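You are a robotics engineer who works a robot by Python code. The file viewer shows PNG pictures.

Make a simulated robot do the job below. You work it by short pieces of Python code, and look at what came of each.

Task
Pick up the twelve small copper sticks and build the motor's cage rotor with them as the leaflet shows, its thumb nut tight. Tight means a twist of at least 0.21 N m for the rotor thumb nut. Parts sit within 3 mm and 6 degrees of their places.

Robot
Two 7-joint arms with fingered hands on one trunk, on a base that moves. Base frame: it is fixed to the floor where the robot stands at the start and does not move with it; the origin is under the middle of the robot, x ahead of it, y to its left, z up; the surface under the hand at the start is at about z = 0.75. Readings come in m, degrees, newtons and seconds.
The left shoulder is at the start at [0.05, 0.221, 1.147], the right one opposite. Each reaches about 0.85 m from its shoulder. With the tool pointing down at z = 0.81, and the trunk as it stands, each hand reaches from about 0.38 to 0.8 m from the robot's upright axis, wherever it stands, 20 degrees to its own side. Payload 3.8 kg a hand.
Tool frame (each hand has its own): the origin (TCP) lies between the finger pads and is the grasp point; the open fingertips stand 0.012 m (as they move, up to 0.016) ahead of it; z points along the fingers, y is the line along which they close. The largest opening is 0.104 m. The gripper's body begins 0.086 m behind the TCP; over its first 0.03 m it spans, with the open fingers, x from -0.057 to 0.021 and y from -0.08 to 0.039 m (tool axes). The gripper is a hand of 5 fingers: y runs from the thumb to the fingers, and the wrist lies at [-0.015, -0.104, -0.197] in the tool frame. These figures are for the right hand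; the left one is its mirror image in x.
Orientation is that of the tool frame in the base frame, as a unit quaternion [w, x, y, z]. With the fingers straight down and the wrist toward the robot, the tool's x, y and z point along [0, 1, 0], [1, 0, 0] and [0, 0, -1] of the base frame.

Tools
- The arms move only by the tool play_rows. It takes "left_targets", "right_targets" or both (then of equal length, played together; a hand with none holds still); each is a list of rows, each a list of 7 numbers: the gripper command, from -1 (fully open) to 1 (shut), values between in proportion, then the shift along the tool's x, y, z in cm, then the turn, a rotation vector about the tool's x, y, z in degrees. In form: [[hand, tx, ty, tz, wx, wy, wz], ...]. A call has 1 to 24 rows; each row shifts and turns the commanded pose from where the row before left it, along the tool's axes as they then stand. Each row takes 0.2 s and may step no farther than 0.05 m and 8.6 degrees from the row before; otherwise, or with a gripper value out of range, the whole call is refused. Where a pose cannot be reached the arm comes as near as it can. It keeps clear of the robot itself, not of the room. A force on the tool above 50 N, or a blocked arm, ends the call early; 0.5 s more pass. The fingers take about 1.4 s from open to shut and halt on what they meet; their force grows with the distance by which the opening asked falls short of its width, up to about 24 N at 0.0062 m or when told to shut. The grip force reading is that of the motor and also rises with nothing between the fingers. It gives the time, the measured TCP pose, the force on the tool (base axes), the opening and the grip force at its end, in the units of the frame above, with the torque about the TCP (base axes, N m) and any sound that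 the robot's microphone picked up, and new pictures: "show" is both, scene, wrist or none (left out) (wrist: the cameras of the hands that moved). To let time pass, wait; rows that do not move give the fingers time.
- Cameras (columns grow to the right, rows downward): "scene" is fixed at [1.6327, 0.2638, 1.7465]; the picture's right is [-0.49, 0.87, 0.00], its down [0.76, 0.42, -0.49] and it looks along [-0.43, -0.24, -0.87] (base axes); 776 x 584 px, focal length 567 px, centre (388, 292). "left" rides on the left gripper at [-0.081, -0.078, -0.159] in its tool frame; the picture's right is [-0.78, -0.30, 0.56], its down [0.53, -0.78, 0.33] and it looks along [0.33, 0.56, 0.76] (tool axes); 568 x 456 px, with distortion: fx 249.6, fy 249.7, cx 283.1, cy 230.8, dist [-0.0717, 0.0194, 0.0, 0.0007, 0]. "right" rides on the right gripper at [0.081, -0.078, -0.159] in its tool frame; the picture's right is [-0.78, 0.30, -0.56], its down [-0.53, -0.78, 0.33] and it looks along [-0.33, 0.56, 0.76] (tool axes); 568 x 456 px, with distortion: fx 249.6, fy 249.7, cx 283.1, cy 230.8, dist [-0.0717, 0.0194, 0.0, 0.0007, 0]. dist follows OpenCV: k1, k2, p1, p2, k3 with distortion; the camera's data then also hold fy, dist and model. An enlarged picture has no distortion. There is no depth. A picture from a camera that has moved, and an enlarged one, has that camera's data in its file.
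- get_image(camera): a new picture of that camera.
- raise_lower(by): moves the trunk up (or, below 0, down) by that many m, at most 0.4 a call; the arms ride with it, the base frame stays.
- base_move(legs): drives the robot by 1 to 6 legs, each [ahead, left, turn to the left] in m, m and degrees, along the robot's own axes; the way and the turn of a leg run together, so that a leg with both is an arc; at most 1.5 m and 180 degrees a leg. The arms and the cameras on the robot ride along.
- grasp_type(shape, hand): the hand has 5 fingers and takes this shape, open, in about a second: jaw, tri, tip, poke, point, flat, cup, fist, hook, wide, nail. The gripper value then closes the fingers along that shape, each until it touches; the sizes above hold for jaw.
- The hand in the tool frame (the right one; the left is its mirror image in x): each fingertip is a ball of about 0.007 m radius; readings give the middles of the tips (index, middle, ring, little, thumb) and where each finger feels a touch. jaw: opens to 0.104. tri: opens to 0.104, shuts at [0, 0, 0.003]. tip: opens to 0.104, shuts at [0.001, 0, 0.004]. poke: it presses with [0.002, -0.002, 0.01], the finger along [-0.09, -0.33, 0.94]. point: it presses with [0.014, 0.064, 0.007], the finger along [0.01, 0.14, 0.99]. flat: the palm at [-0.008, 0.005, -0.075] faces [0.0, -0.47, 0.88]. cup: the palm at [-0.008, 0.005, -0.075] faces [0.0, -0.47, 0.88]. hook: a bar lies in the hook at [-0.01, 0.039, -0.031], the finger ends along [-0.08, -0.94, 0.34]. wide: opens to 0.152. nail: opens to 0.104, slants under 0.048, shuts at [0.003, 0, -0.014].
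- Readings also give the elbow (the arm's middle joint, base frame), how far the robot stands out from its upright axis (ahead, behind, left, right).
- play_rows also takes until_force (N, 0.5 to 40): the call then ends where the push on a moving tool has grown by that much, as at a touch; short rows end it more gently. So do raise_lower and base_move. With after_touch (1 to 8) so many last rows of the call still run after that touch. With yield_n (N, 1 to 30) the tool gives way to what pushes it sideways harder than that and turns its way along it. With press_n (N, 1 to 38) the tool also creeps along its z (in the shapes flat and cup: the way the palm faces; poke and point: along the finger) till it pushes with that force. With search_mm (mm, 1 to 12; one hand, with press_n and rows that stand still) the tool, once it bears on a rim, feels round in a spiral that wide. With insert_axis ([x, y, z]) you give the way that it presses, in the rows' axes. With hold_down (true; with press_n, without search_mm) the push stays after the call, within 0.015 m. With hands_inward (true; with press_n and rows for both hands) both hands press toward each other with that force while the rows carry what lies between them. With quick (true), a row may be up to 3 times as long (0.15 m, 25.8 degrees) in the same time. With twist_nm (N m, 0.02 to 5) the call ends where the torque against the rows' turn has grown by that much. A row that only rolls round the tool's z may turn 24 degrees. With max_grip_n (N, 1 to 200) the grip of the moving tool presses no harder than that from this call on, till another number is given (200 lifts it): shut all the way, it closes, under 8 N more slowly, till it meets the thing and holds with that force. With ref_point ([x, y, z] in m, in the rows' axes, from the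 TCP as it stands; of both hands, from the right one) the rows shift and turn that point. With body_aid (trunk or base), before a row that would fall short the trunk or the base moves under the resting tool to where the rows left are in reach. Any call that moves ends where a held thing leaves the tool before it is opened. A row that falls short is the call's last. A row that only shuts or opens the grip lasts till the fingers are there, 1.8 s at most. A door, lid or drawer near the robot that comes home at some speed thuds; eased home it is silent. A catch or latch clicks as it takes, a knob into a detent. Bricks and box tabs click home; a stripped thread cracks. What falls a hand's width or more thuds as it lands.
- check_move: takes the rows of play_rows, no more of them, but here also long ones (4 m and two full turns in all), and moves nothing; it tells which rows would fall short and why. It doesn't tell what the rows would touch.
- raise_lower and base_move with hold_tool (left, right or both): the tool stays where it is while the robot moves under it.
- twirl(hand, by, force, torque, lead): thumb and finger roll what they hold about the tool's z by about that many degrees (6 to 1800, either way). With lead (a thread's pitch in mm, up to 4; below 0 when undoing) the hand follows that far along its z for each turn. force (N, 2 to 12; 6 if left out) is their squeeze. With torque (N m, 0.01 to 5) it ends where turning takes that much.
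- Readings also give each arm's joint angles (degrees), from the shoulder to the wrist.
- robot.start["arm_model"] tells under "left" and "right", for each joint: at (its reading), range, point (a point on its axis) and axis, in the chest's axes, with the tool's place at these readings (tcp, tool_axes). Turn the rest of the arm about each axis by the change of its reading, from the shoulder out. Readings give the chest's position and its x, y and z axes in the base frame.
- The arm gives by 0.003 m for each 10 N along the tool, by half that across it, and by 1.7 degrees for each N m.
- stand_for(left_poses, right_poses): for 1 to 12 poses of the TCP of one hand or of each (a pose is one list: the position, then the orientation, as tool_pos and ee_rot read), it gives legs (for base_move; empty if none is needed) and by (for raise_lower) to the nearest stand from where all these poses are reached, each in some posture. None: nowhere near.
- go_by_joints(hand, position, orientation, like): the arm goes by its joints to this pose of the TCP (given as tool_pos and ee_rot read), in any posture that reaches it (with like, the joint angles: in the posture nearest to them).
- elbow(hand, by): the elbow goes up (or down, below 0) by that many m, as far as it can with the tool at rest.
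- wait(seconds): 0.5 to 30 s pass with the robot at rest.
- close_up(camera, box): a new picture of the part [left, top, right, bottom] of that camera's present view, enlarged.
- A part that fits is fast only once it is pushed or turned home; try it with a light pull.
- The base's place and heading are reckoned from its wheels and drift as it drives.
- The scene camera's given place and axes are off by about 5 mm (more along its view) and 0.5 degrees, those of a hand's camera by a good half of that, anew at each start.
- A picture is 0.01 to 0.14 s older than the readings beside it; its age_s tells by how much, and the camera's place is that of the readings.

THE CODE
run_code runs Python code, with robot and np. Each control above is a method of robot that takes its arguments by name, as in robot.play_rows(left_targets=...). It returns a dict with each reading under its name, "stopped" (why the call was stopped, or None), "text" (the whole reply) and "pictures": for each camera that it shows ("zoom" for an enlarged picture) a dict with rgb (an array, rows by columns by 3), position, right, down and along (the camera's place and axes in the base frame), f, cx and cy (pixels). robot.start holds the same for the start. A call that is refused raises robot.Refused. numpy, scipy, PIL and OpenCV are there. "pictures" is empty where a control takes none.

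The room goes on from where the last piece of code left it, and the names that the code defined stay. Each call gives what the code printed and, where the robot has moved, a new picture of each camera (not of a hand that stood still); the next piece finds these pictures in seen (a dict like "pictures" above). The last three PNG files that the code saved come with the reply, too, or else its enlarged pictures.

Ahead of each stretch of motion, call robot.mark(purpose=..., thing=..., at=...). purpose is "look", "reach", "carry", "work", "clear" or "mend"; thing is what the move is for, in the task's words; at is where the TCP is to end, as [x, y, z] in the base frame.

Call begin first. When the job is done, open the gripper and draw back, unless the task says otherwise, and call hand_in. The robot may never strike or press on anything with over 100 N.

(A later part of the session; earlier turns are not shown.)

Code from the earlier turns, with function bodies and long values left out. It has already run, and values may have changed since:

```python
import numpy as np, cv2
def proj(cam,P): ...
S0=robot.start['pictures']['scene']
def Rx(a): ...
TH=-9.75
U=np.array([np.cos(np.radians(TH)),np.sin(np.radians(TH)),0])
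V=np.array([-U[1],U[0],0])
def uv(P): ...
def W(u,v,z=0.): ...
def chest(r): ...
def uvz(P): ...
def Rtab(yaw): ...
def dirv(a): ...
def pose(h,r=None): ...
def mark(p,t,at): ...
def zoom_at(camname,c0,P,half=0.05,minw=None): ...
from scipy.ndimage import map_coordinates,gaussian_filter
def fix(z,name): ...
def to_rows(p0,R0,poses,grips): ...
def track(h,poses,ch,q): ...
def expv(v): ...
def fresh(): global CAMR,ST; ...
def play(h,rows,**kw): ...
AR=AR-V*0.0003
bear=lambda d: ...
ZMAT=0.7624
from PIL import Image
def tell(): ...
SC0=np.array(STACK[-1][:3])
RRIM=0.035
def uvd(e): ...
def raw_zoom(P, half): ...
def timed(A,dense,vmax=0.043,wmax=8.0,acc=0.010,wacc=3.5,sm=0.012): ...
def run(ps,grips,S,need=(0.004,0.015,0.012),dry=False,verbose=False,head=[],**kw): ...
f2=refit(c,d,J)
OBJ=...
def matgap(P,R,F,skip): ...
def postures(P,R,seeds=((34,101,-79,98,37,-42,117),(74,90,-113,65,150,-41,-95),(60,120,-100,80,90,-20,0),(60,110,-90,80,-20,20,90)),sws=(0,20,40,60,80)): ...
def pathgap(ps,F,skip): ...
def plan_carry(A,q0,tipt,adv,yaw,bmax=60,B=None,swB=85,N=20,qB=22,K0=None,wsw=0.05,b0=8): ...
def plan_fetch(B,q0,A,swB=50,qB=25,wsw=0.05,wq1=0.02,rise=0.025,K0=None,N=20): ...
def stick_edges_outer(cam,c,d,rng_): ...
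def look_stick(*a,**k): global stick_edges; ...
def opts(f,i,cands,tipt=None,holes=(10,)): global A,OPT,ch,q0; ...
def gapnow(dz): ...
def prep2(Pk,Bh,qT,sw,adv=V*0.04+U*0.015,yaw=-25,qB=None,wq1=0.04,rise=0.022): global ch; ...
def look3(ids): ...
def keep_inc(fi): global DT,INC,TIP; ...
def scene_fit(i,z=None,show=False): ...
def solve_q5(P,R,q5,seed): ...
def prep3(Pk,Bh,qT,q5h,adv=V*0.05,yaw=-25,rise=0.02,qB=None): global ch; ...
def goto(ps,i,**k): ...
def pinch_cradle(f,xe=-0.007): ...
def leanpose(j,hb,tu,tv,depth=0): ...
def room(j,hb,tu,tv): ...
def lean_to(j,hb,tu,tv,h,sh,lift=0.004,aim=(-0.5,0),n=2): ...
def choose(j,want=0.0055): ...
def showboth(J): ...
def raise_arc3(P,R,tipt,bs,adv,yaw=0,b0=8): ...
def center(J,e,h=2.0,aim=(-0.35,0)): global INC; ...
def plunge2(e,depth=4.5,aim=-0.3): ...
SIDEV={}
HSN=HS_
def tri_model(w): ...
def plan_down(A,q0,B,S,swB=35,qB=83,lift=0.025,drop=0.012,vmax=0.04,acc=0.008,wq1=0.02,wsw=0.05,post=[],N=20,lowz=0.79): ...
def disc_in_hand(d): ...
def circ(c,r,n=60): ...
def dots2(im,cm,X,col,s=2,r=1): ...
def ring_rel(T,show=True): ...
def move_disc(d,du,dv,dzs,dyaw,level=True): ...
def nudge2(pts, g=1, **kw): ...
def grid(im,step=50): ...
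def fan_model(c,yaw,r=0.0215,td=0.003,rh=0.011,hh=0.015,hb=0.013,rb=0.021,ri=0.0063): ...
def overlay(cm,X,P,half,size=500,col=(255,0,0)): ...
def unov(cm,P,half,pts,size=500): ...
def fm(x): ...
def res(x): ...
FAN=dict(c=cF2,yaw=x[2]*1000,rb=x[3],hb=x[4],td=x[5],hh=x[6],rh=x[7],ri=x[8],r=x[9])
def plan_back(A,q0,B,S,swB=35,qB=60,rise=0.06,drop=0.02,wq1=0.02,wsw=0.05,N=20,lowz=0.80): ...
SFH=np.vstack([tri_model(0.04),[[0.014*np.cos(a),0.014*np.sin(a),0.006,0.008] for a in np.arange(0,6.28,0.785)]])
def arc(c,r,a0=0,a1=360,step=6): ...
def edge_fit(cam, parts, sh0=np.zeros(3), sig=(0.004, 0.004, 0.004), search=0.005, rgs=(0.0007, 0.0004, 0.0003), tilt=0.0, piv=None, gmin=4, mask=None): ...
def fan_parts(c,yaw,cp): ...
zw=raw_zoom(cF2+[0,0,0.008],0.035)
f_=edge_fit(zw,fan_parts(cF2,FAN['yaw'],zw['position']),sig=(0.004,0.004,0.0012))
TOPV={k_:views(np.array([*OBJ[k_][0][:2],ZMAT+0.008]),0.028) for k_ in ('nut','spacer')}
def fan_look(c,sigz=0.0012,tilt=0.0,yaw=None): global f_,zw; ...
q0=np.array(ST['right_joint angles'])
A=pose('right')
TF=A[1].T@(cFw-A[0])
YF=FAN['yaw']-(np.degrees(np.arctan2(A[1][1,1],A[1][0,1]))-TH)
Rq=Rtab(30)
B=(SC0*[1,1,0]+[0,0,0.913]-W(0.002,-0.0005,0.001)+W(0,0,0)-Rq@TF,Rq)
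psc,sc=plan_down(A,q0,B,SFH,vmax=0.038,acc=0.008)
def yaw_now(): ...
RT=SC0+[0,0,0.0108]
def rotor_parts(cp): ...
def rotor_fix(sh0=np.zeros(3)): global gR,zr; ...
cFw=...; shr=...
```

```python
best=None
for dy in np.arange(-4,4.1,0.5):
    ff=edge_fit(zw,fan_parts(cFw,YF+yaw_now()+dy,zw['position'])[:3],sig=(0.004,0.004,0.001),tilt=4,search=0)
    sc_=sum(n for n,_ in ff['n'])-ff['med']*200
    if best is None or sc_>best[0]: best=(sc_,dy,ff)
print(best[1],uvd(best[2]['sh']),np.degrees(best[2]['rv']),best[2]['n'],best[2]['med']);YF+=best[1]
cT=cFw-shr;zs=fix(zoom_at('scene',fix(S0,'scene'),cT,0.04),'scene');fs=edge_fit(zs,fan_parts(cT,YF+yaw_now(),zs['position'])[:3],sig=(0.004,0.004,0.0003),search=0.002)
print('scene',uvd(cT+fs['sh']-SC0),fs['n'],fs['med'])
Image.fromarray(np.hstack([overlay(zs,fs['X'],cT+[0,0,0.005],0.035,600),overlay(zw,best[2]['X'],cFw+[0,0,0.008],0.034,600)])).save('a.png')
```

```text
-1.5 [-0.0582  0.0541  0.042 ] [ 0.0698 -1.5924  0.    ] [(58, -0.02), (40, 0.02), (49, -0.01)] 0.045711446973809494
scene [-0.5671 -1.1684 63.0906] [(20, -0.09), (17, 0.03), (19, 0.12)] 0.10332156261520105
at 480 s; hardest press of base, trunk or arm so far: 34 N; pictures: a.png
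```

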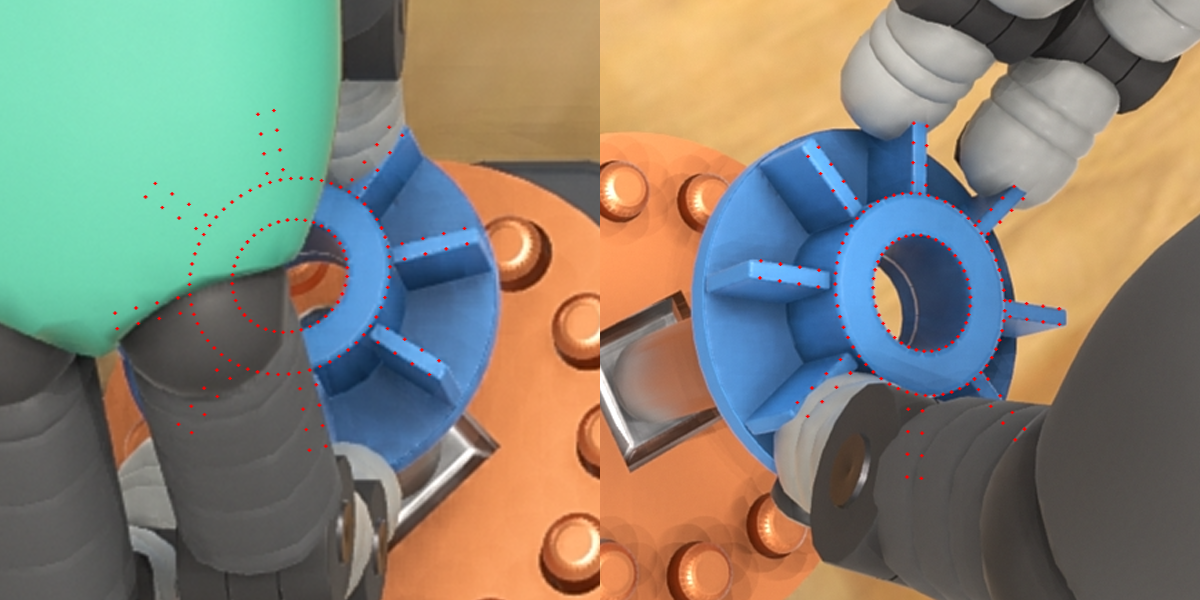

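```python
def shift_held(piv,steps,rv=np.zeros(3),g=1,**kw):
    # steps: cumulative (du,dv,dz mm, share of the turn rv about piv)
    p,R=pose('right');ps=[(piv+expv(rv*t)@(p-piv)+(U*a+V*b+[0,0,c_])/1000,expv(rv*t)@R) for a,b,c_,t in steps]
    r=play('right',to_rows(p,R,ps,[g]*len(ps)),**kw);tell();return r
mark('carry','blue fan',[*AR[:2],0.874])
shift_held(cFw+[0,0,0.0125],[(0.2,0.7,-1.5,0.5),(0.3,1.0,-5,1),(0.3,1.0,-10,1),(0.3,1.0,-16,1),(0.3,1.0,-21,1),(0.3,1.0,-24.5,1)],np.radians([0,1.4,0]))
p,R=pose('right');cFw=fan_look(p+R@TF,tilt=4,yaw=YF+yaw_now());shr=rotor_fix(shr);print('fan from axis',uvd(cFw-shr-SC0).round(2))
def fan_scene(cT):
    zs=fix(zoom_at('scene',fix(S0,'scene'),cT,0.04),'scene');fs=edge_fit(zs,fan_parts(cT,YF+yaw_now(),zs['position'])[:3],sig=(0.004,0.004,0.0003),search=0.002)
    print('scene',uvd(cT+fs['sh']-SC0).round(2),fs['n'],'%.3f'%fs['med']);Image.fromarray(np.hstack([overlay(zs,fs['X'],cT+[0,0,0.005],0.035,600),overlay(zr,gR['X'],RT+[0,0,0.015],0.05,600)])).save('a.png')
fan_scene(cFw-shr)
```

```text
track [ 1.5608  0.3963 -2.4474] [-0.2045 -0.206   0.1845]
 t 481.8 None F [-0.4, 0.0, 0.1] None op 0.0227 gf 8.3 tips [[0.0094, 0.0265, 0.0044], [0.0005, -0.0149, 0.0042]] [array([1.254 , 0.5991, 0.8924]), array([1.2227, 0.5706, 0.8934])] touch [[0.0075, 0.0221, 0.0031], [-0.0072, 0.0221, 0.0043], None, None, [-0.0009, -0.0148, 0.0083]]
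[ 0.25 -0.16  0.22] [(57, -0.01), (34, 0.01), (49, -0.01)] 0.053 tilt [ 0.2 -0.1  0. ] fan in tool [-0.5  3.5 11.5] [[0.0094, 0.0265, 0.0044], [-0.009, 0.0267, 0.0042], [-0.0249, -0.004, -0.0652], [-0.0372, -0.0041, -0.0703], [0.0005, -0.0149, 0.0042]]
  rotor seen at [-1.48  0.46 -4.2 ] [(59, 0.01), (11, -0.22), (21, 0.04)] 0.049
fan from axis [ 0.39  0.01 38.87]
scene [-0.12 -0.39 38.84] [(17, -0.13), (15, 0.02), (20, 0.0)] 0.101
at 482 s; hardest press of base, trunk or arm so far: 34 N; pictures: scene, right, b.png, a.png
```

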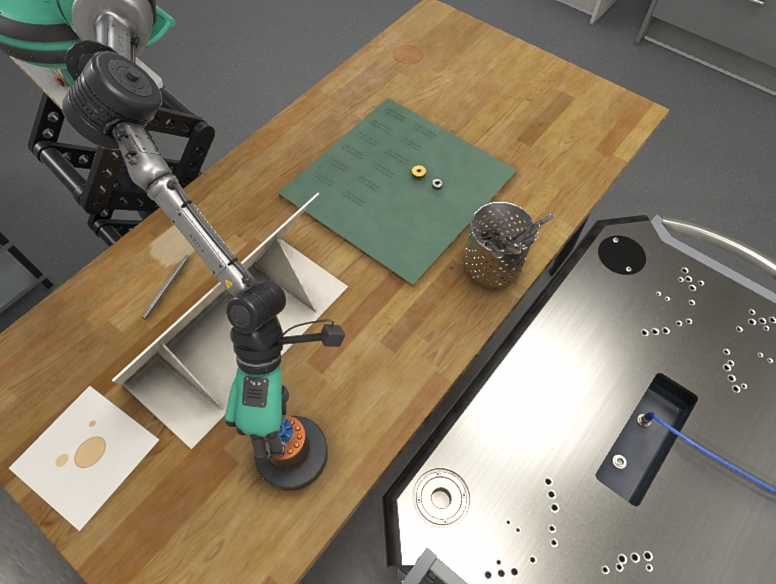

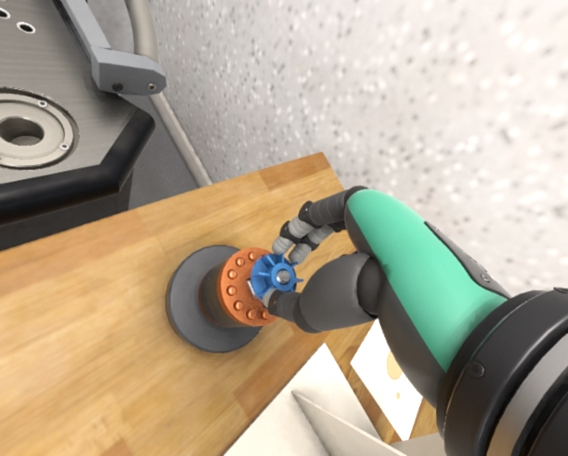

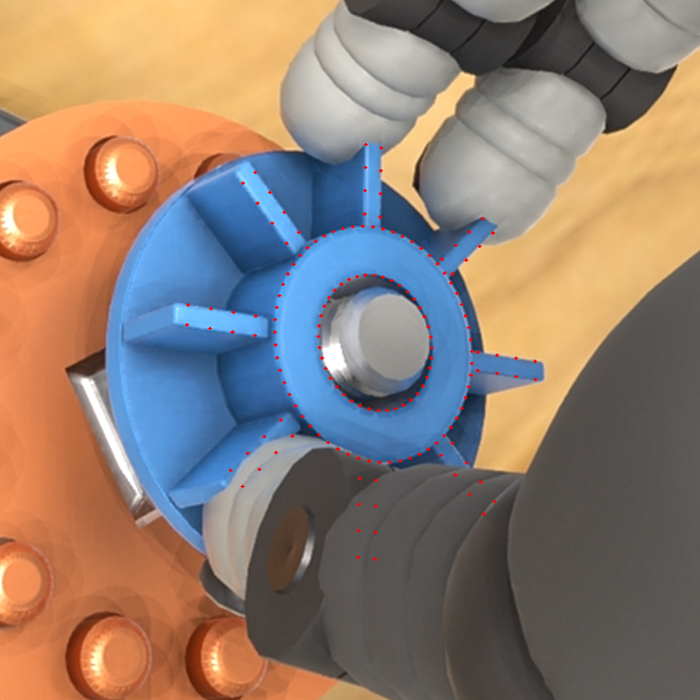

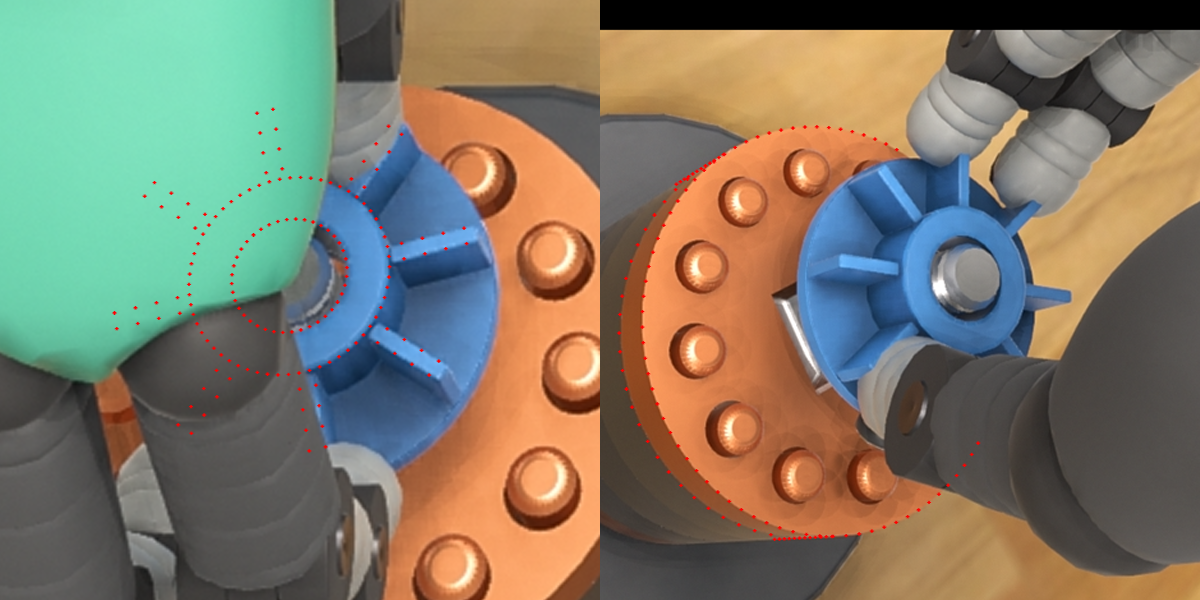

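```python
mark('carry','blue fan',pose('right')[0]-[0,0,0.0235])
nudge2([(-0.1,0.15,-z_,0) for z_ in (1.2,3.2,5.8,9,13,17,20,22.2,23.5)],until_force=5)
p,R=pose('right');cFw=fan_look(p+R@TF,tilt=4,yaw=YF+yaw_now());shr=rotor_fix(shr);print('fan from axis',uvd(cFw-shr-SC0).round(2));fan_scene(cFw-shr)
```

```text
track [0. 0. 0.] [0. 0. 0.]
 t 483.5 stopped in row 6 (right hand): the force on the tool changed by as much as was asked; the commanded pose now lies on the row's line, as far along as the tool got F [-4.1, -0.5, 0.3] None op 0.0173 gf 8.0 tips [[0.0082, 0.0164, 0.002], [0.0014, -0.0031, 0.0011]] [array([1.2423, 0.5943, 0.8877]), array([1.2289, 0.5786, 0.889 ])] touch [None, None, None, None, [-0.0005, 0.0011, 0.003]]
   ["stopped in row 6 (right hand): the force on the tool changed by as much as was asked; the commanded pose now lies on the row's line, as far along as the tool got"]
[-4.35  1.44  0.77] [(11, 0.03), (13, 0.03), (11, 0.03)] 0.167 tilt [ 1.2 -0.6  0. ] fan in tool [ 3.2  0.3 11.1] [[0.0082, 0.0164, 0.002], [-0.0092, 0.0199, 0.0018], [-0.0249, -0.004, -0.0652], [-0.038, -0.0044, -0.0702], [0.0014, -0.0031, 0.0011]]
  rotor seen at [-1.29  1.38 -2.34] [(62, 0.02), (11, -0.22), (22, 0.02)] 0.045
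fan from axis [-8.03  2.05 30.27]
scene [-8.81  3.94 30.27] [(12, 0.01), (2, -0.21), (8, -0.0)] 0.201
at 485 s; hardest press of base, trunk or arm so far: 34 N; pictures: scene, right, b.png, a.png
```

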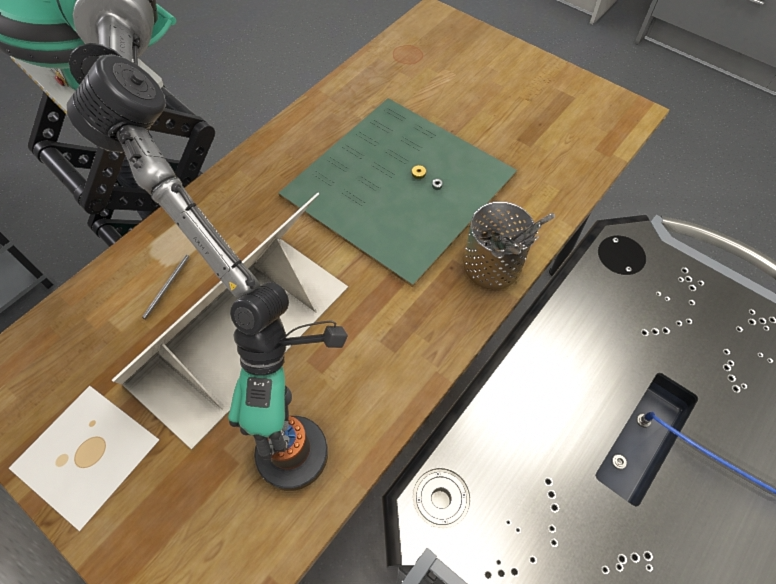

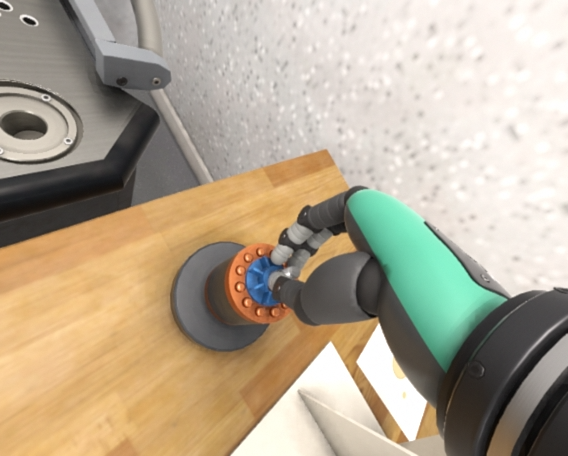

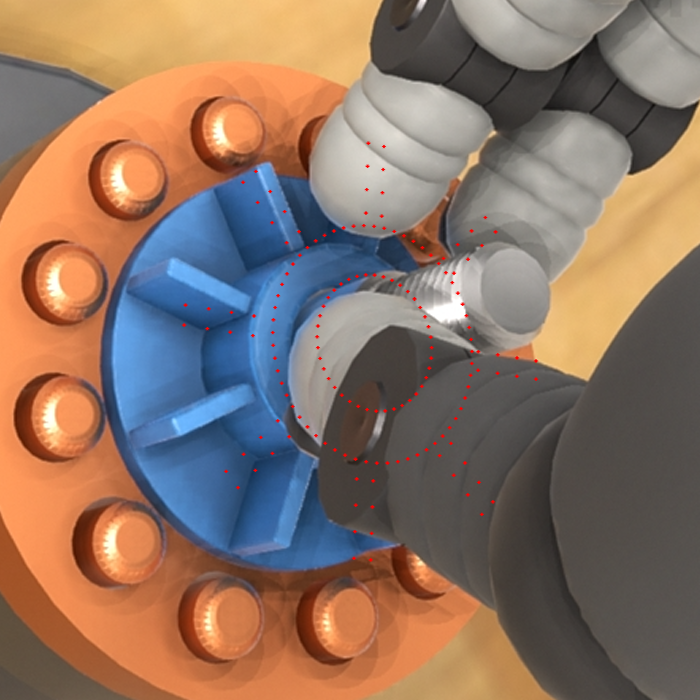

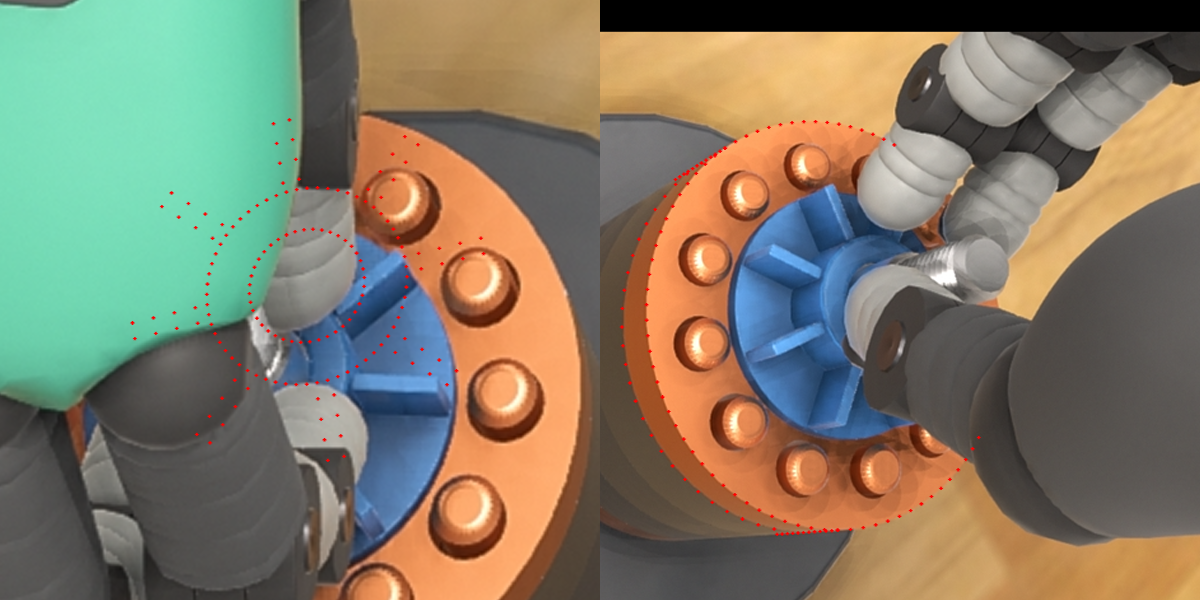

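```python
cS=np.array([*OBJ['spacer'][0][:2],ZMAT]);cN=np.array([*OBJ['nut'][0][:2],ZMAT])
rows_=[]
for k_,c_,X in (('spacer',cS,np.vstack([circ(cS,0.0105,24),circ(cS+[0,0,0.014],0.0105,36),circ(cS+[0,0,0.014],0.0063,24)])),('nut',cN,np.vstack([circ(cN+[0,0,0.004],0.0155,36),circ(cN+[0,0,0.016],0.0155,36),circ(cN+[0,0,0.016],0.005,24)]))):
    rows_.append(np.hstack([overlay(cm,X,c_+[0,0,0.008],0.022) for cm in (TOPV[k_][0],TOPV[k_][1],SIDEV[k_][1])]))
Image.fromarray(np.vstack(rows_)).save('a.png')
```

```text
at 485 s; hardest press of base, trunk or arm so far: 34 N; pictures: a.png
```

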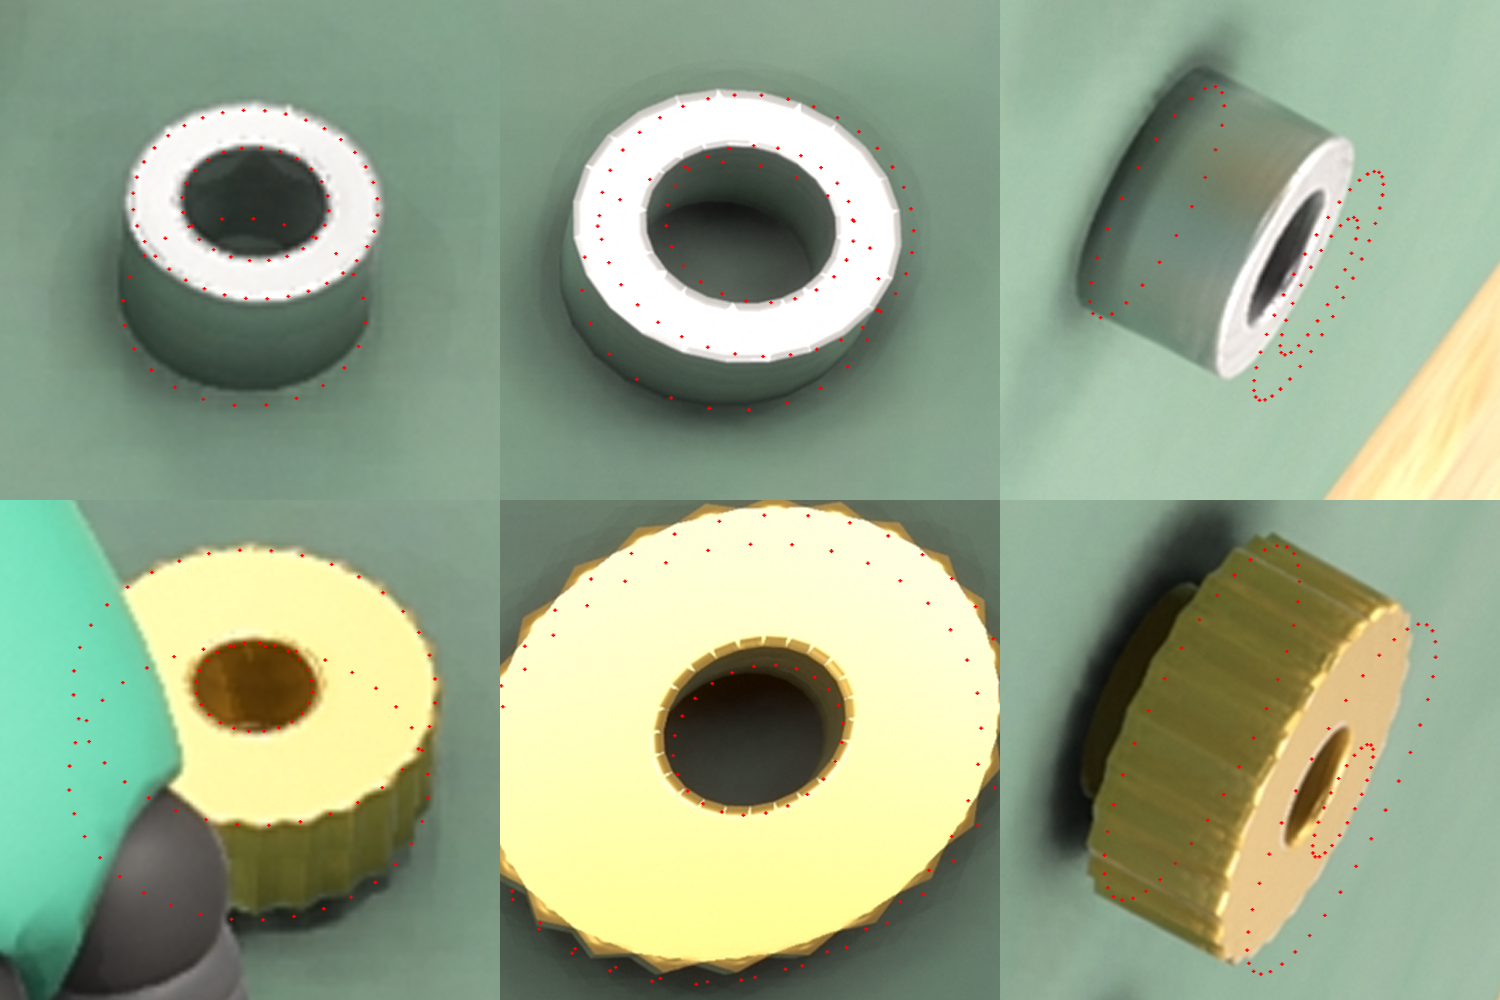

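```python
def sil(c,r,z0,z1,cp,n=8):
    e=(cp-c)*[1,1,0];b=bear(e);g_=np.degrees(np.arccos(r/np.linalg.norm(e)));S=np.array([c+r*dirv(b+sg*g_)+[0,0,z_] for sg in (1,-1) for z_ in np.linspace(z0,z1,n)]);return S,np.tile([0,0,1.],(len(S),1))
def spacer_parts(c,cp,h=0.012,r=0.011,ri=0.00635):
    b=bear((cp-c)*[1,1,0]);return [arc(c+[0,0,h],r),arc(c+[0,0,h],ri,step=9),arc(c,r,b-60,b+60,6),sil(c,r,0.001,h-0.001,cp)]
def nut_parts(c,cp,h=0.016,r=0.0153,ri=0.0052):
    b=bear((cp-c)*[1,1,0]);return [arc(c+[0,0,h],r,step=3),arc(c+[0,0,h],ri,step=9),arc(c+[0,0,0.004],r+0.0003,b-60,b+60,4),sil(c,r+0.0005,0.005,h-0.001,cp)]
ims=[];MAP={}
for k_,c_,fn in (('spacer',cS,spacer_parts),('nut',cN,nut_parts)):
    row=[];zs=fix(zoom_at('scene',fix(S0,'scene'),c_,0.04),'scene')
    for cm,sg in ((zs,0.0001),(TOPV[k_][1],0.0015),(SIDEV[k_][1],0.0015)):
        ff=edge_fit(cm,fn(c_,np.array(cm['position'])),sig=(0.003,0.003,sg),search=0.004);print(k_,uvd(ff['sh']).round(2),ff['n'],'%.3f'%ff['med']);row.append(overlay(cm,ff['X'],c_+ff['sh']+[0,0,0.008],0.022))
        if cm is zs: MAP[k_]=c_+ff['sh']
    ims.append(np.hstack(row))
Image.fromarray(np.vstack(ims)).save('a.png');print({k_:uv(v_) for k_,v_ in MAP.items()})
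cm=f2['cams'][0];zz=np.arange(0.880,0.908,0.00005);e=(np.array(cm['position'])-SC0)*[1,1,0];e/=np.linalg.norm(e);n_=np.cross([0,0,1.],e)
G=cm['rgb'].astype(float).mean(2);ww=np.arange(-0.009,0.009,0.00005);Pts=(SC0*[1,1,0])[None,None]+ww[:,None,None]*n_+zz[None,:,None]*np.array([0,0,1.]);q=proj(cm,Pts.reshape(-1,3))
im=np.stack([map_coordinates(cm['rgb'][...,k].astype(float),[q[:,1],q[:,0]],order=3).reshape(len(ww),len(zz)) for k in range(3)],-1).clip(0,255).astype(np.uint8);im=cv2.resize(im,None,fx=2,fy=2)
for z_ in np.arange(0.880,0.908,0.001): x_=int((z_-0.880)/0.00005*2);cv2.line(im,(x_,0),(x_,25 if round(z_*1000)%5==0 else 10),(255,0,0),1)
Image.fromarray(im).save('b.png')
```

```text
spacer [-1.69 -1.06 -0.01] [(45, -0.12), (40, -0.03), (20, -0.09), (7, 0.06)] 0.083
spacer [-1.1   0.57 -0.25] [(60, 0.0), (40, 0.01), (17, -0.02), (10, -0.03)] 0.027
spacer [-0.58 -0.4  -1.25] [(43, 0.04), (26, -0.09), (19, 0.02), (15, 0.02)] 0.059
nut [-0.23 -0.06  0.02] [(84, 0.09), (23, 0.17), (0, -0.38), (7, -0.08)] 0.112
nut [-0.25  1.16 -2.13] [(117, -0.01), (2, 0.27), (10, -0.11), (8, 0.18)] 0.080
nut [ 2.85 -2.75 -1.34] [(72, 0.11), (29, -0.05), (1, 0.35), (16, 0.02)] 0.105
{'spacer': array([0.5997, 0.442 ]), 'nut': array([0.5984, 0.3902])}
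at 488 s; hardest press of base, trunk or arm so far: 34 N; pictures: a.png, b.png
```

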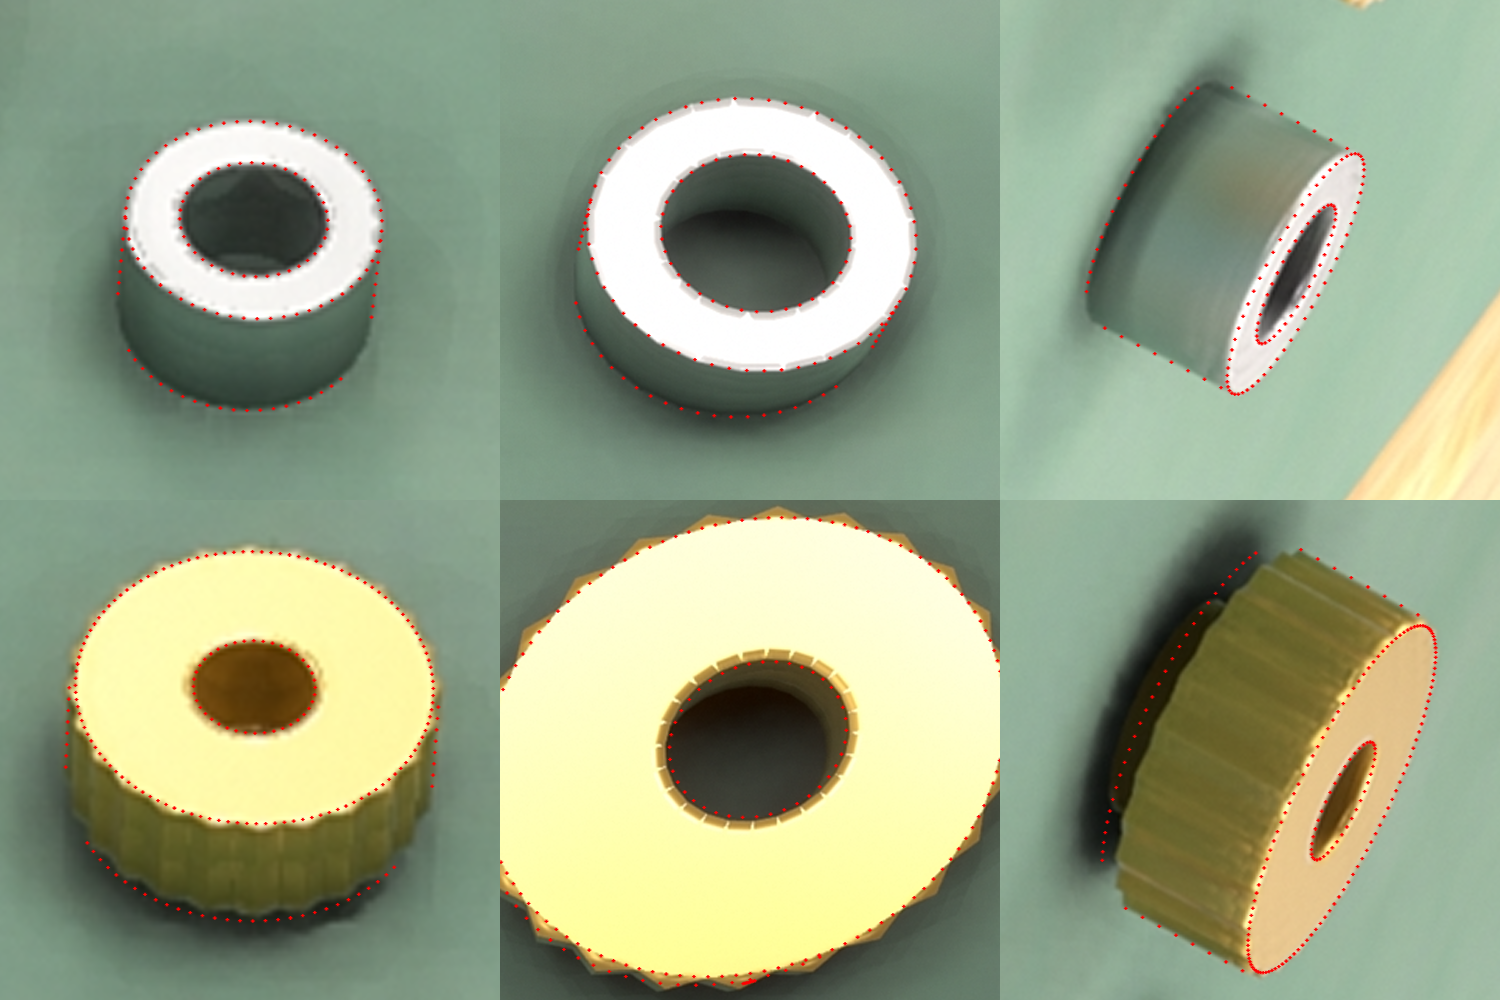

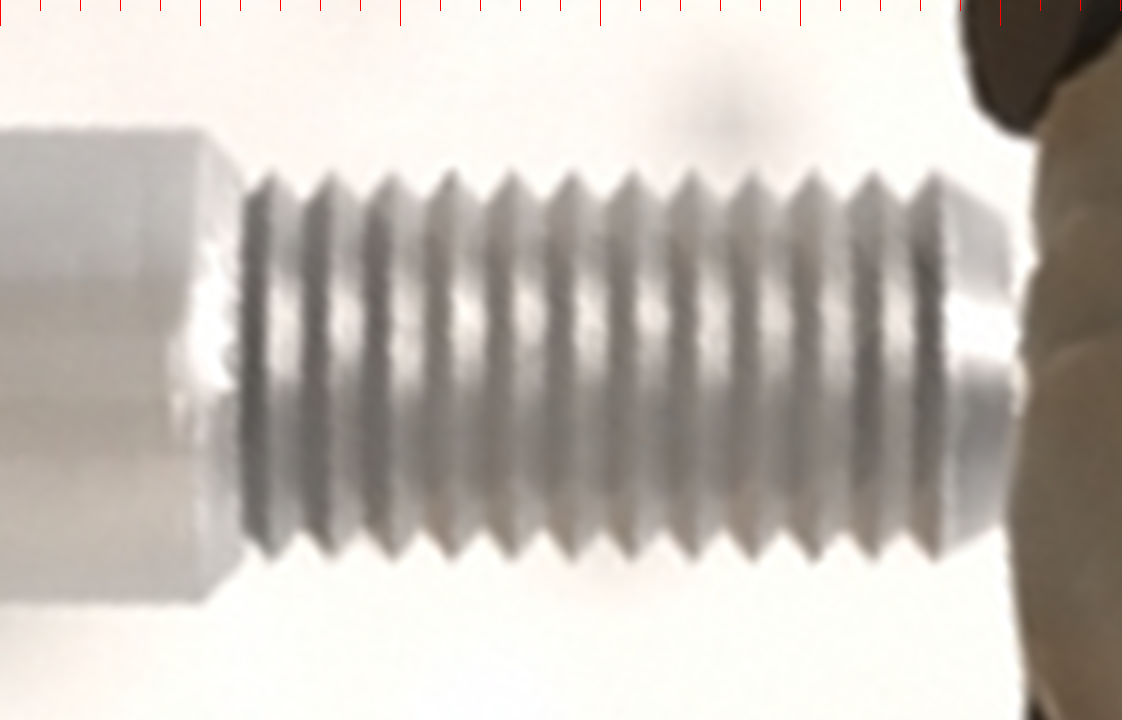

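```python
ch=chest(ST);q0=np.array(ST['right_joint angles']);A=pose('right');cS=MAP['spacer'];cN=MAP['nut'];OBJ={'nut':(cN+[0,0,0.016],0.016,0.016),'spacer':(cS+[0,0,0.012],0.011,0.012)}
SS=tri_model(0.04);HS_=HSN;HSN=SS
for yaw in (45,60,75):
    print('pick',yaw,{k_:round(v_*1000,1) for k_,v_ in matgap(cS+[0,0,0.0118],Rtab(yaw),SS,[]).items()});postures(cS+[0,0,0.0118],Rtab(yaw),sws=(10,25))
HSN=HS_;PY=60;Rp=Rtab(PY);Pg=cS+[0,0,0.0118]
ps,s=plan_back(A,q0,(Pg+[0,0,0.022],Rp),SS,swB=25,qB=50,rise=0.045);print([uvz(P).round(3).tolist() for P,R in ps])
qP=track('right',[(Pg+[0,0,0.022*(1-t)],Rp) for t in (0.33,0.67,1)],ch,s['q'])[-1][0];print(qP.round(),pathgap(ps+[(Pg,Rp)],SS,[]))
SSH=np.vstack([tri_model(0.02),[[0,0,0.004,0.012]]])
psc,sc=plan_down((Pg,Rp),qP,(np.array([*AR[:2],0.924]),Rtab(30)),SSH)
```

```text
pick 45 {'nut': np.float64(12.8), 'spacer': np.float64(5.0)}
   sw 9 [ 56  67 -74  64  55 -87 130] marg 28 fore 0.138 leaf 0.282 cup 0.113 arb 0.531 low 0.762
   sw 24 [  78   67 -107   64   68  -81  134] marg 34 fore 0.162 leaf 0.282 cup 0.113 arb 0.531 low 0.762
pick 60 {'nut': np.float64(7.2), 'spacer': np.float64(5.0)}
   sw 9 [ 47  72 -67  73  49 -81 122] marg 34 fore 0.122 leaf 0.280 cup 0.112 arb 0.538 low 0.762
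   sw 24 [  78   72 -108   73   60  -75  127] marg 39 fore 0.150 leaf 0.280 cup 0.112 arb 0.538 low 0.762
pick 75 {'nut': np.float64(3.1), 'spacer': np.float64(5.0)}
   sw 10 [ 33  76 -54  80  43 -74 113] marg 41 fore 0.111 leaf 0.280 cup 0.112 arb 0.534 low 0.762
   sw 24 [  78   78 -108   80   52  -68  119] marg 39 fore 0.141 leaf 0.280 cup 0.112 arb 0.534 low 0.762
  fetch q[ 58  75 -79  76  53 -82 123] sw  14 err0.000 marg 18(j2) dq  5 fore0.073 leaf0.060 cup0.044 arb0.004 low0.784 22 cost 7.3
[[1.232, 0.579, 0.898], [1.232, 0.579, 0.916], [1.224, 0.579, 0.93], [1.205, 0.578, 0.93], [1.176, 0.575, 0.922], [1.139, 0.572, 0.911], [1.099, 0.568, 0.9], [1.059, 0.563, 0.89], [1.019, 0.556, 0.881], [0.979, 0.549, 0.872], [0.939, 0.541, 0.864], [0.899, 0.532, 0.856], [0.859, 0.523, 0.849], [0.819, 0.513, 0.843], [0.78, 0.502, 0.837], [0.74, 0.49, 0.832], [0.701, 0.477, 0.827], [0.662, 0.464, 0.823], [0.63, 0.453, 0.819], [0.609, 0.445, 0.816], [0.6, 0.442, 0.804], [0.6, 0.442, 0.796]]
[ 57.  73. -80.  73.  52. -79. 124.] {'nut': 7.2, 'spacer': 5.0}
  carry q[  76  128 -120   50   93  -48   73] sw  46 err0.000 marg 18(j2) dq  5 fore0.093 leaf0.061 cup0.064 arb0.002 low0.765 23 cost 7.7 max tilt 7
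at 488 s; hardest press of base, trunk or arm so far: 34 N; pictures: none, as the robot has not moved
```

```python
PY=52;Rp=Rtab(PY);ps,s=plan_back(A,q0,(Pg+[0,0,0.022],Rp),SS,swB=20,qB=55,rise=0.045)
if len(ps)<=23 and s['cup']>0.03:
    mark('reach','white spacer',Pg);gs=np.interp(np.arange(len(ps)),[0,3,8],[0.3,0.3,0.2]);r=run(ps,gs,SS,head=[[0.3,0,0,0,0,0,0]]);tell();print(ST['right_joint angles'])
    cT=RT+[0,0,0.0005];zs=fix(zoom_at('scene',fix(S0,'scene'),cT,0.04),'scene');best=None
    for yw in np.arange(0,45,2.0):
        ff=edge_fit(zs,fan_parts(cT,yw,zs['position'])[:3],sig=(0.0003,0.0003,0.003),search=0,rgs=(0.0007,0.0003));sc_=sum(n for n,_ in ff['n'])
        if best is None or sc_>best[0]: best=(sc_,yw,ff)
    print('fan on rotor',best[1],uvd(best[2]['sh']),best[2]['n']);Image.fromarray(overlay(zs,best[2]['X'],cT+[0,0,0.01],0.04,700)).save('a.png')
    def part_look(c,fn,sigz=0.0012,tilt=0.0,half=0.03,search=0.004):
        global f_,zw
        zw=raw_zoom(c+[0,0,0.008],half);f_=edge_fit(zw,fn(c,zw['position']),sig=(0.004,0.004,sigz),tilt=tilt,search=search,piv=c);c2=c+f_['sh'];p,R=pose('right')
        print(uvd(f_['sh']).round(2),f_['n'],'%.3f'%f_['med'],'tilt',np.degrees(f_['rv']).round(1),'bottom centre in tool',(R.T@(c2-p)*1000).round(1))
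        Image.fromarray(overlay(zw,f_['X'],c2+[0,0,0.008],half,700)).save('b.png');return c2
    cSw=part_look(cS,spacer_parts)
```

```text
fetch q[ 60  72 -79  72  55 -86 127] sw  12 err0.000 marg 18(j2) dq  6 fore0.074 leaf0.063 cup0.036 arb0.004 low0.784 22 cost 7.1
q[ 60  72 -79  72  55 -86 127] sw  12 err0.000 marg 18(j2) dq  6 fore0.074 leaf0.063 cup0.036 arb0.004 low0.784 22
  track [2.1194 1.1786 2.1664] [-0.2295  0.0379 -0.1769]
 t 494.4 None F [-0.2, 0.3, -0.1] None op 0.0402 gf 0.1 tips [[0.0088, 0.0268, 0.0041], [0.0004, -0.0285, 0.0028]] [array([0.6115, 0.4697, 0.7941]), array([0.5839, 0.421 , 0.7956])] touch None
[62.2, 72.9, -82.0, 72.3, 56.4, -85.5, 127.6]
fan on rotor 34.0 [ 0.0761 -0.1855  0.4148] [(34, -0.13), (15, 0.12), (57, -0.06)]
[0.13 1.96 1.72] [(60, 0.01), (40, 0.01), (20, 0.0), (13, -0.01)] 0.027 tilt [ 0. -0.  0.] bottom centre in tool [ 2.1 -0.5 34.2]
at 494 s; hardest press of base, trunk or arm so far: 34 N; pictures: scene, right, a.png, b.png
```

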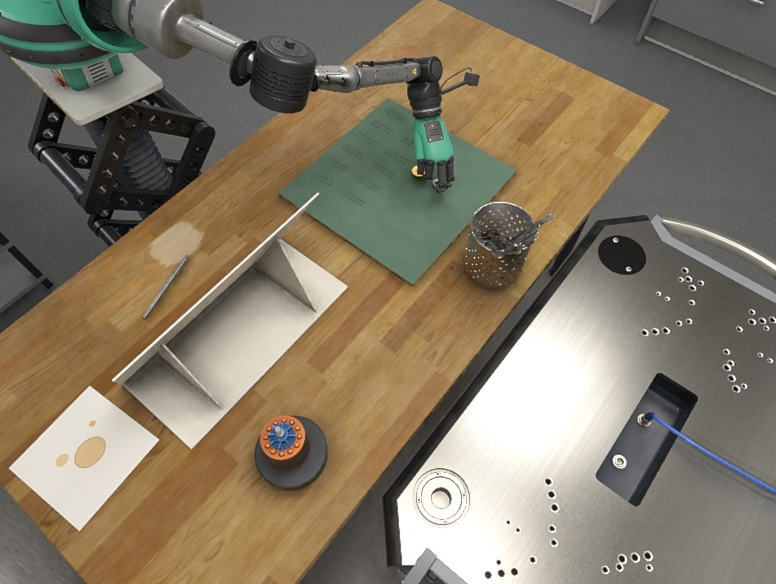

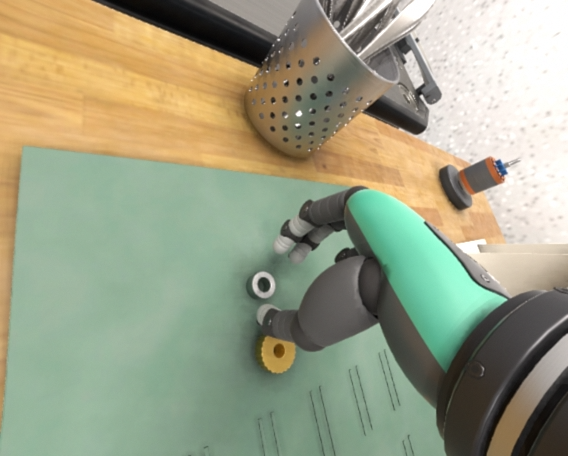

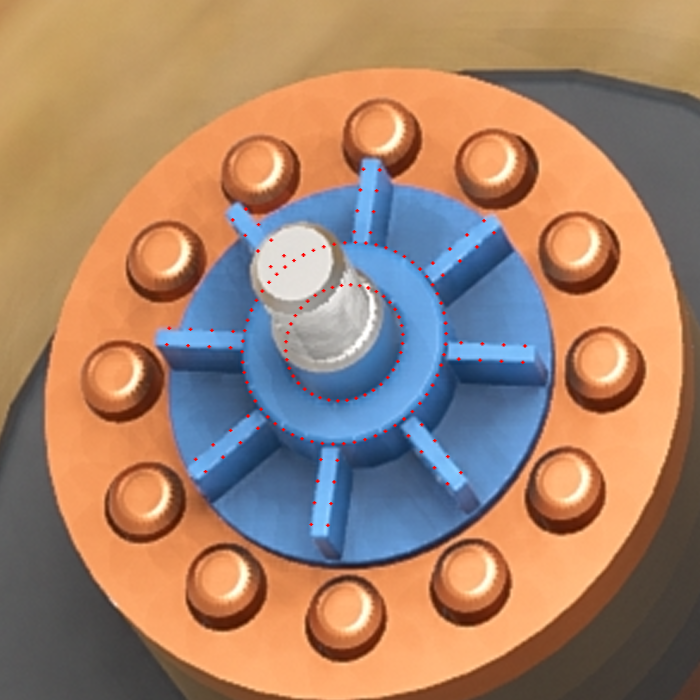

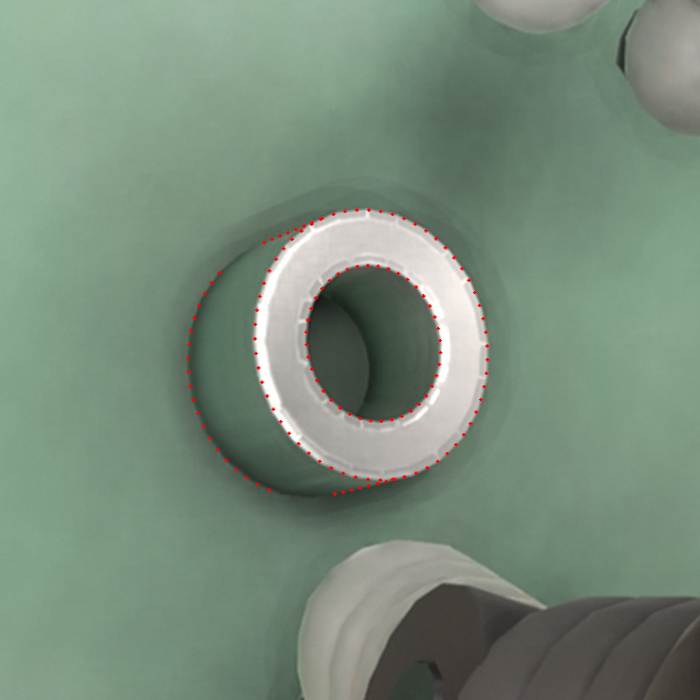

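```python
p,R=pose('right');Pg=np.array([*cSw[:2],p[2]-0.0232])-Rp@np.array([0,0.001,0]);mark('reach','white spacer',Pg)
ps=timed((p,R),[(Pg+[0,0,0.009],Rp),(Pg,Rp)],vmax=0.010,acc=0.003)
rows=to_rows(p,R,ps,np.linspace(0.22,0.36,len(ps)));print(len(rows));play('right',rows+[[1,0,0,0,0,0,0]]*7,max_grip_n=8);tell();cSw=part_look(cSw,spacer_parts,tilt=3,sigz=0.002);print(ST['right_fingertips'])
```

```text
6
  track [1.6131 3.132  2.4185] [-0.0654  0.3334 -0.3892]
 t 498.4 None F [-1.0, 0.1, 1.8] [-0.1, -0.08, 0.97] op 0.0146 gf 6.7 tips [[0.0086, 0.0115, 0.004], [0.0005, -0.0155, 0.0024]] [array([0.5991, 0.4596, 0.7714]), array([0.5888, 0.4334, 0.773 ])] touch [[0.0051, 0.0093, 0.0038], [-0.0072, 0.0099, 0.0045], None, None, [-0.0006, -0.0115, 0.0045]]
[0.38 0.63 0.89] [(45, -0.01), (35, -0.0), (8, 0.02), (7, 0.01)] 0.033 tilt [0.6 0.8 0. ] bottom centre in tool [-1.6  0.5 10.4]
[[0.0086, 0.0115, 0.004], [-0.0087, 0.0153, 0.0045], [-0.0252, -0.0058, -0.0651], [-0.0368, -0.0061, -0.07], [0.0005, -0.0155, 0.0024]]
at 498 s; hardest press of base, trunk or arm so far: 34 N; pictures: scene, right, b.png
```

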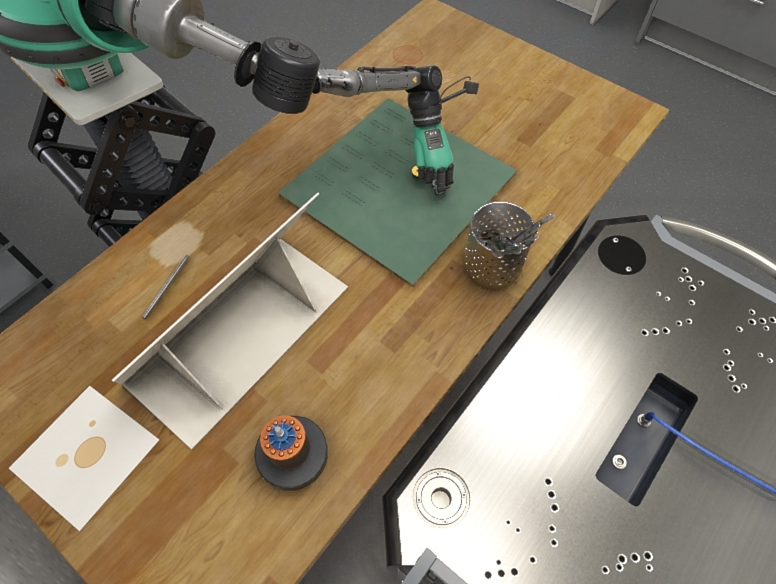

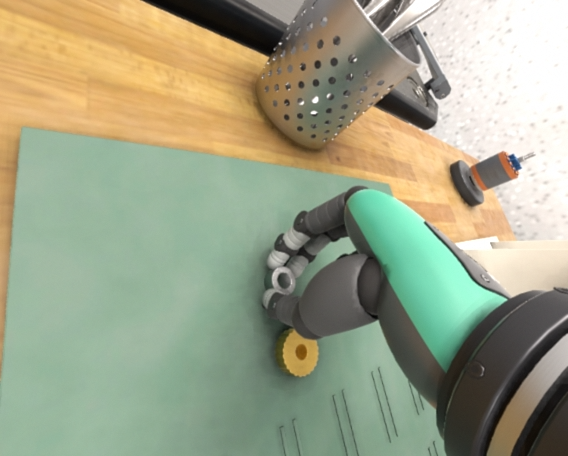

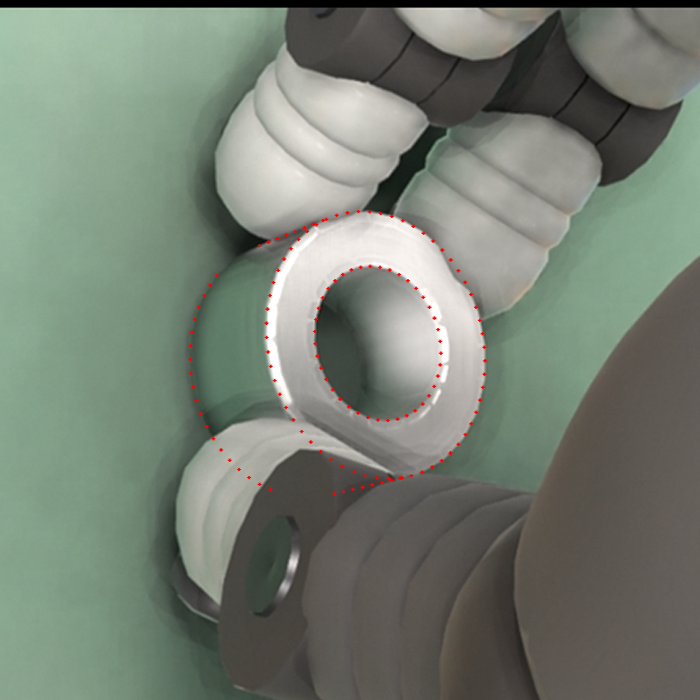

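```python
ch=chest(ST);q0=np.array(ST['right_joint angles']);A=pose('right');TS=A[1].T@(cSw-A[0]);OBJ.pop('spacer')
Rq=Rtab(30);B=(SC0*[1,1,0]+[0,0,0.9125]-(U*0.0018-V*0.0005+[0,0,0.002])-Rq@TS,Rq)
psc,sc=plan_down(A,q0,B,SSH,vmax=0.040,acc=0.008);print(uvz(B[0]),pathgap([A]+psc,SSH,[]))
def part_scene(cT,fn,half=0.035):
    zs=fix(zoom_at('scene',fix(S0,'scene'),cT,0.04),'scene');fs=edge_fit(zs,fn(cT,np.array(zs['position'])),sig=(0.004,0.004,0.0003),search=0.002)
    print('scene',uvd(cT+fs['sh']-SC0).round(2),fs['n'],'%.3f'%fs['med']);Image.fromarray(np.hstack([overlay(zs,fs['X'],cT+[0,0,0.005],half,600),overlay(zr,gR['X'],RT+[0,0,0.02],0.05,600)])).save('a.png')
if len(psc)<=24:
    mark('carry','white spacer',[*AR[:2],0.886]);r=run(psc,1,SSH);tell();print(ST['right_joint angles'])
    p,R=pose('right');cSw=part_look(p+R@TS,spacer_parts,tilt=4,sigz=0.001);shr=rotor_fix(shr);print('spacer from axis',uvd(cSw-shr-SC0).round(2));part_scene(cSw-shr,spacer_parts)
```

```text
carry q[  77  129 -120   50   91  -49   74] sw  45 err0.000 marg 17(j2) dq  5 fore0.092 leaf0.064 cup0.053 arb-0.001 low0.766 23 cost 7.5 max tilt 7
[1.237  0.5801 0.9209] {'nut': 19.2}
q[  77  129 -120   50   91  -49   74] sw  45 err0.000 marg 17(j2) dq  5 fore0.092 leaf0.064 cup0.053 arb-0.001 low0.766 23
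  track [3.3323 0.6387 0.5377] [-0.1599 -0.036  -0.0805]
 t 503.4 None F [-0.4, 1.6, -0.2] None op 0.0145 gf 8.1 tips [[0.0086, 0.0115, 0.004], [0.0005, -0.0155, 0.0024]] [array([1.2426, 0.5949, 0.9189]), array([1.2234, 0.5743, 0.9203])] touch [[0.0058, 0.0082, 0.0046], [-0.0073, 0.01, 0.0041], None, None, [-0.0007, -0.0111, 0.0031]]
[77.4, 128.6, -119.5, 50.3, 89.7, -48.6, 73.7]
[ 0. -0.  0.] [(41, -0.09), (37, 0.01), (12, 0.08), (6, 0.07)] 0.096 tilt [0. 0. 0.] bottom centre in tool [-1.6  0.5 10.4]
  rotor seen at [-1.36  0.82 -2.84] [(63, 0.02), (7, -0.26), (20, 0.03)] 0.052
spacer from axis [-0.39  1.21 64.29]
scene [-0.05  0.73 64.28] [(17, -0.01), (2, 0.29), (5, 0.16), (4, -0.1)] 0.103
at 503 s; hardest press of base, trunk or arm so far: 34 N; pictures: scene, right, b.png, a.png
```

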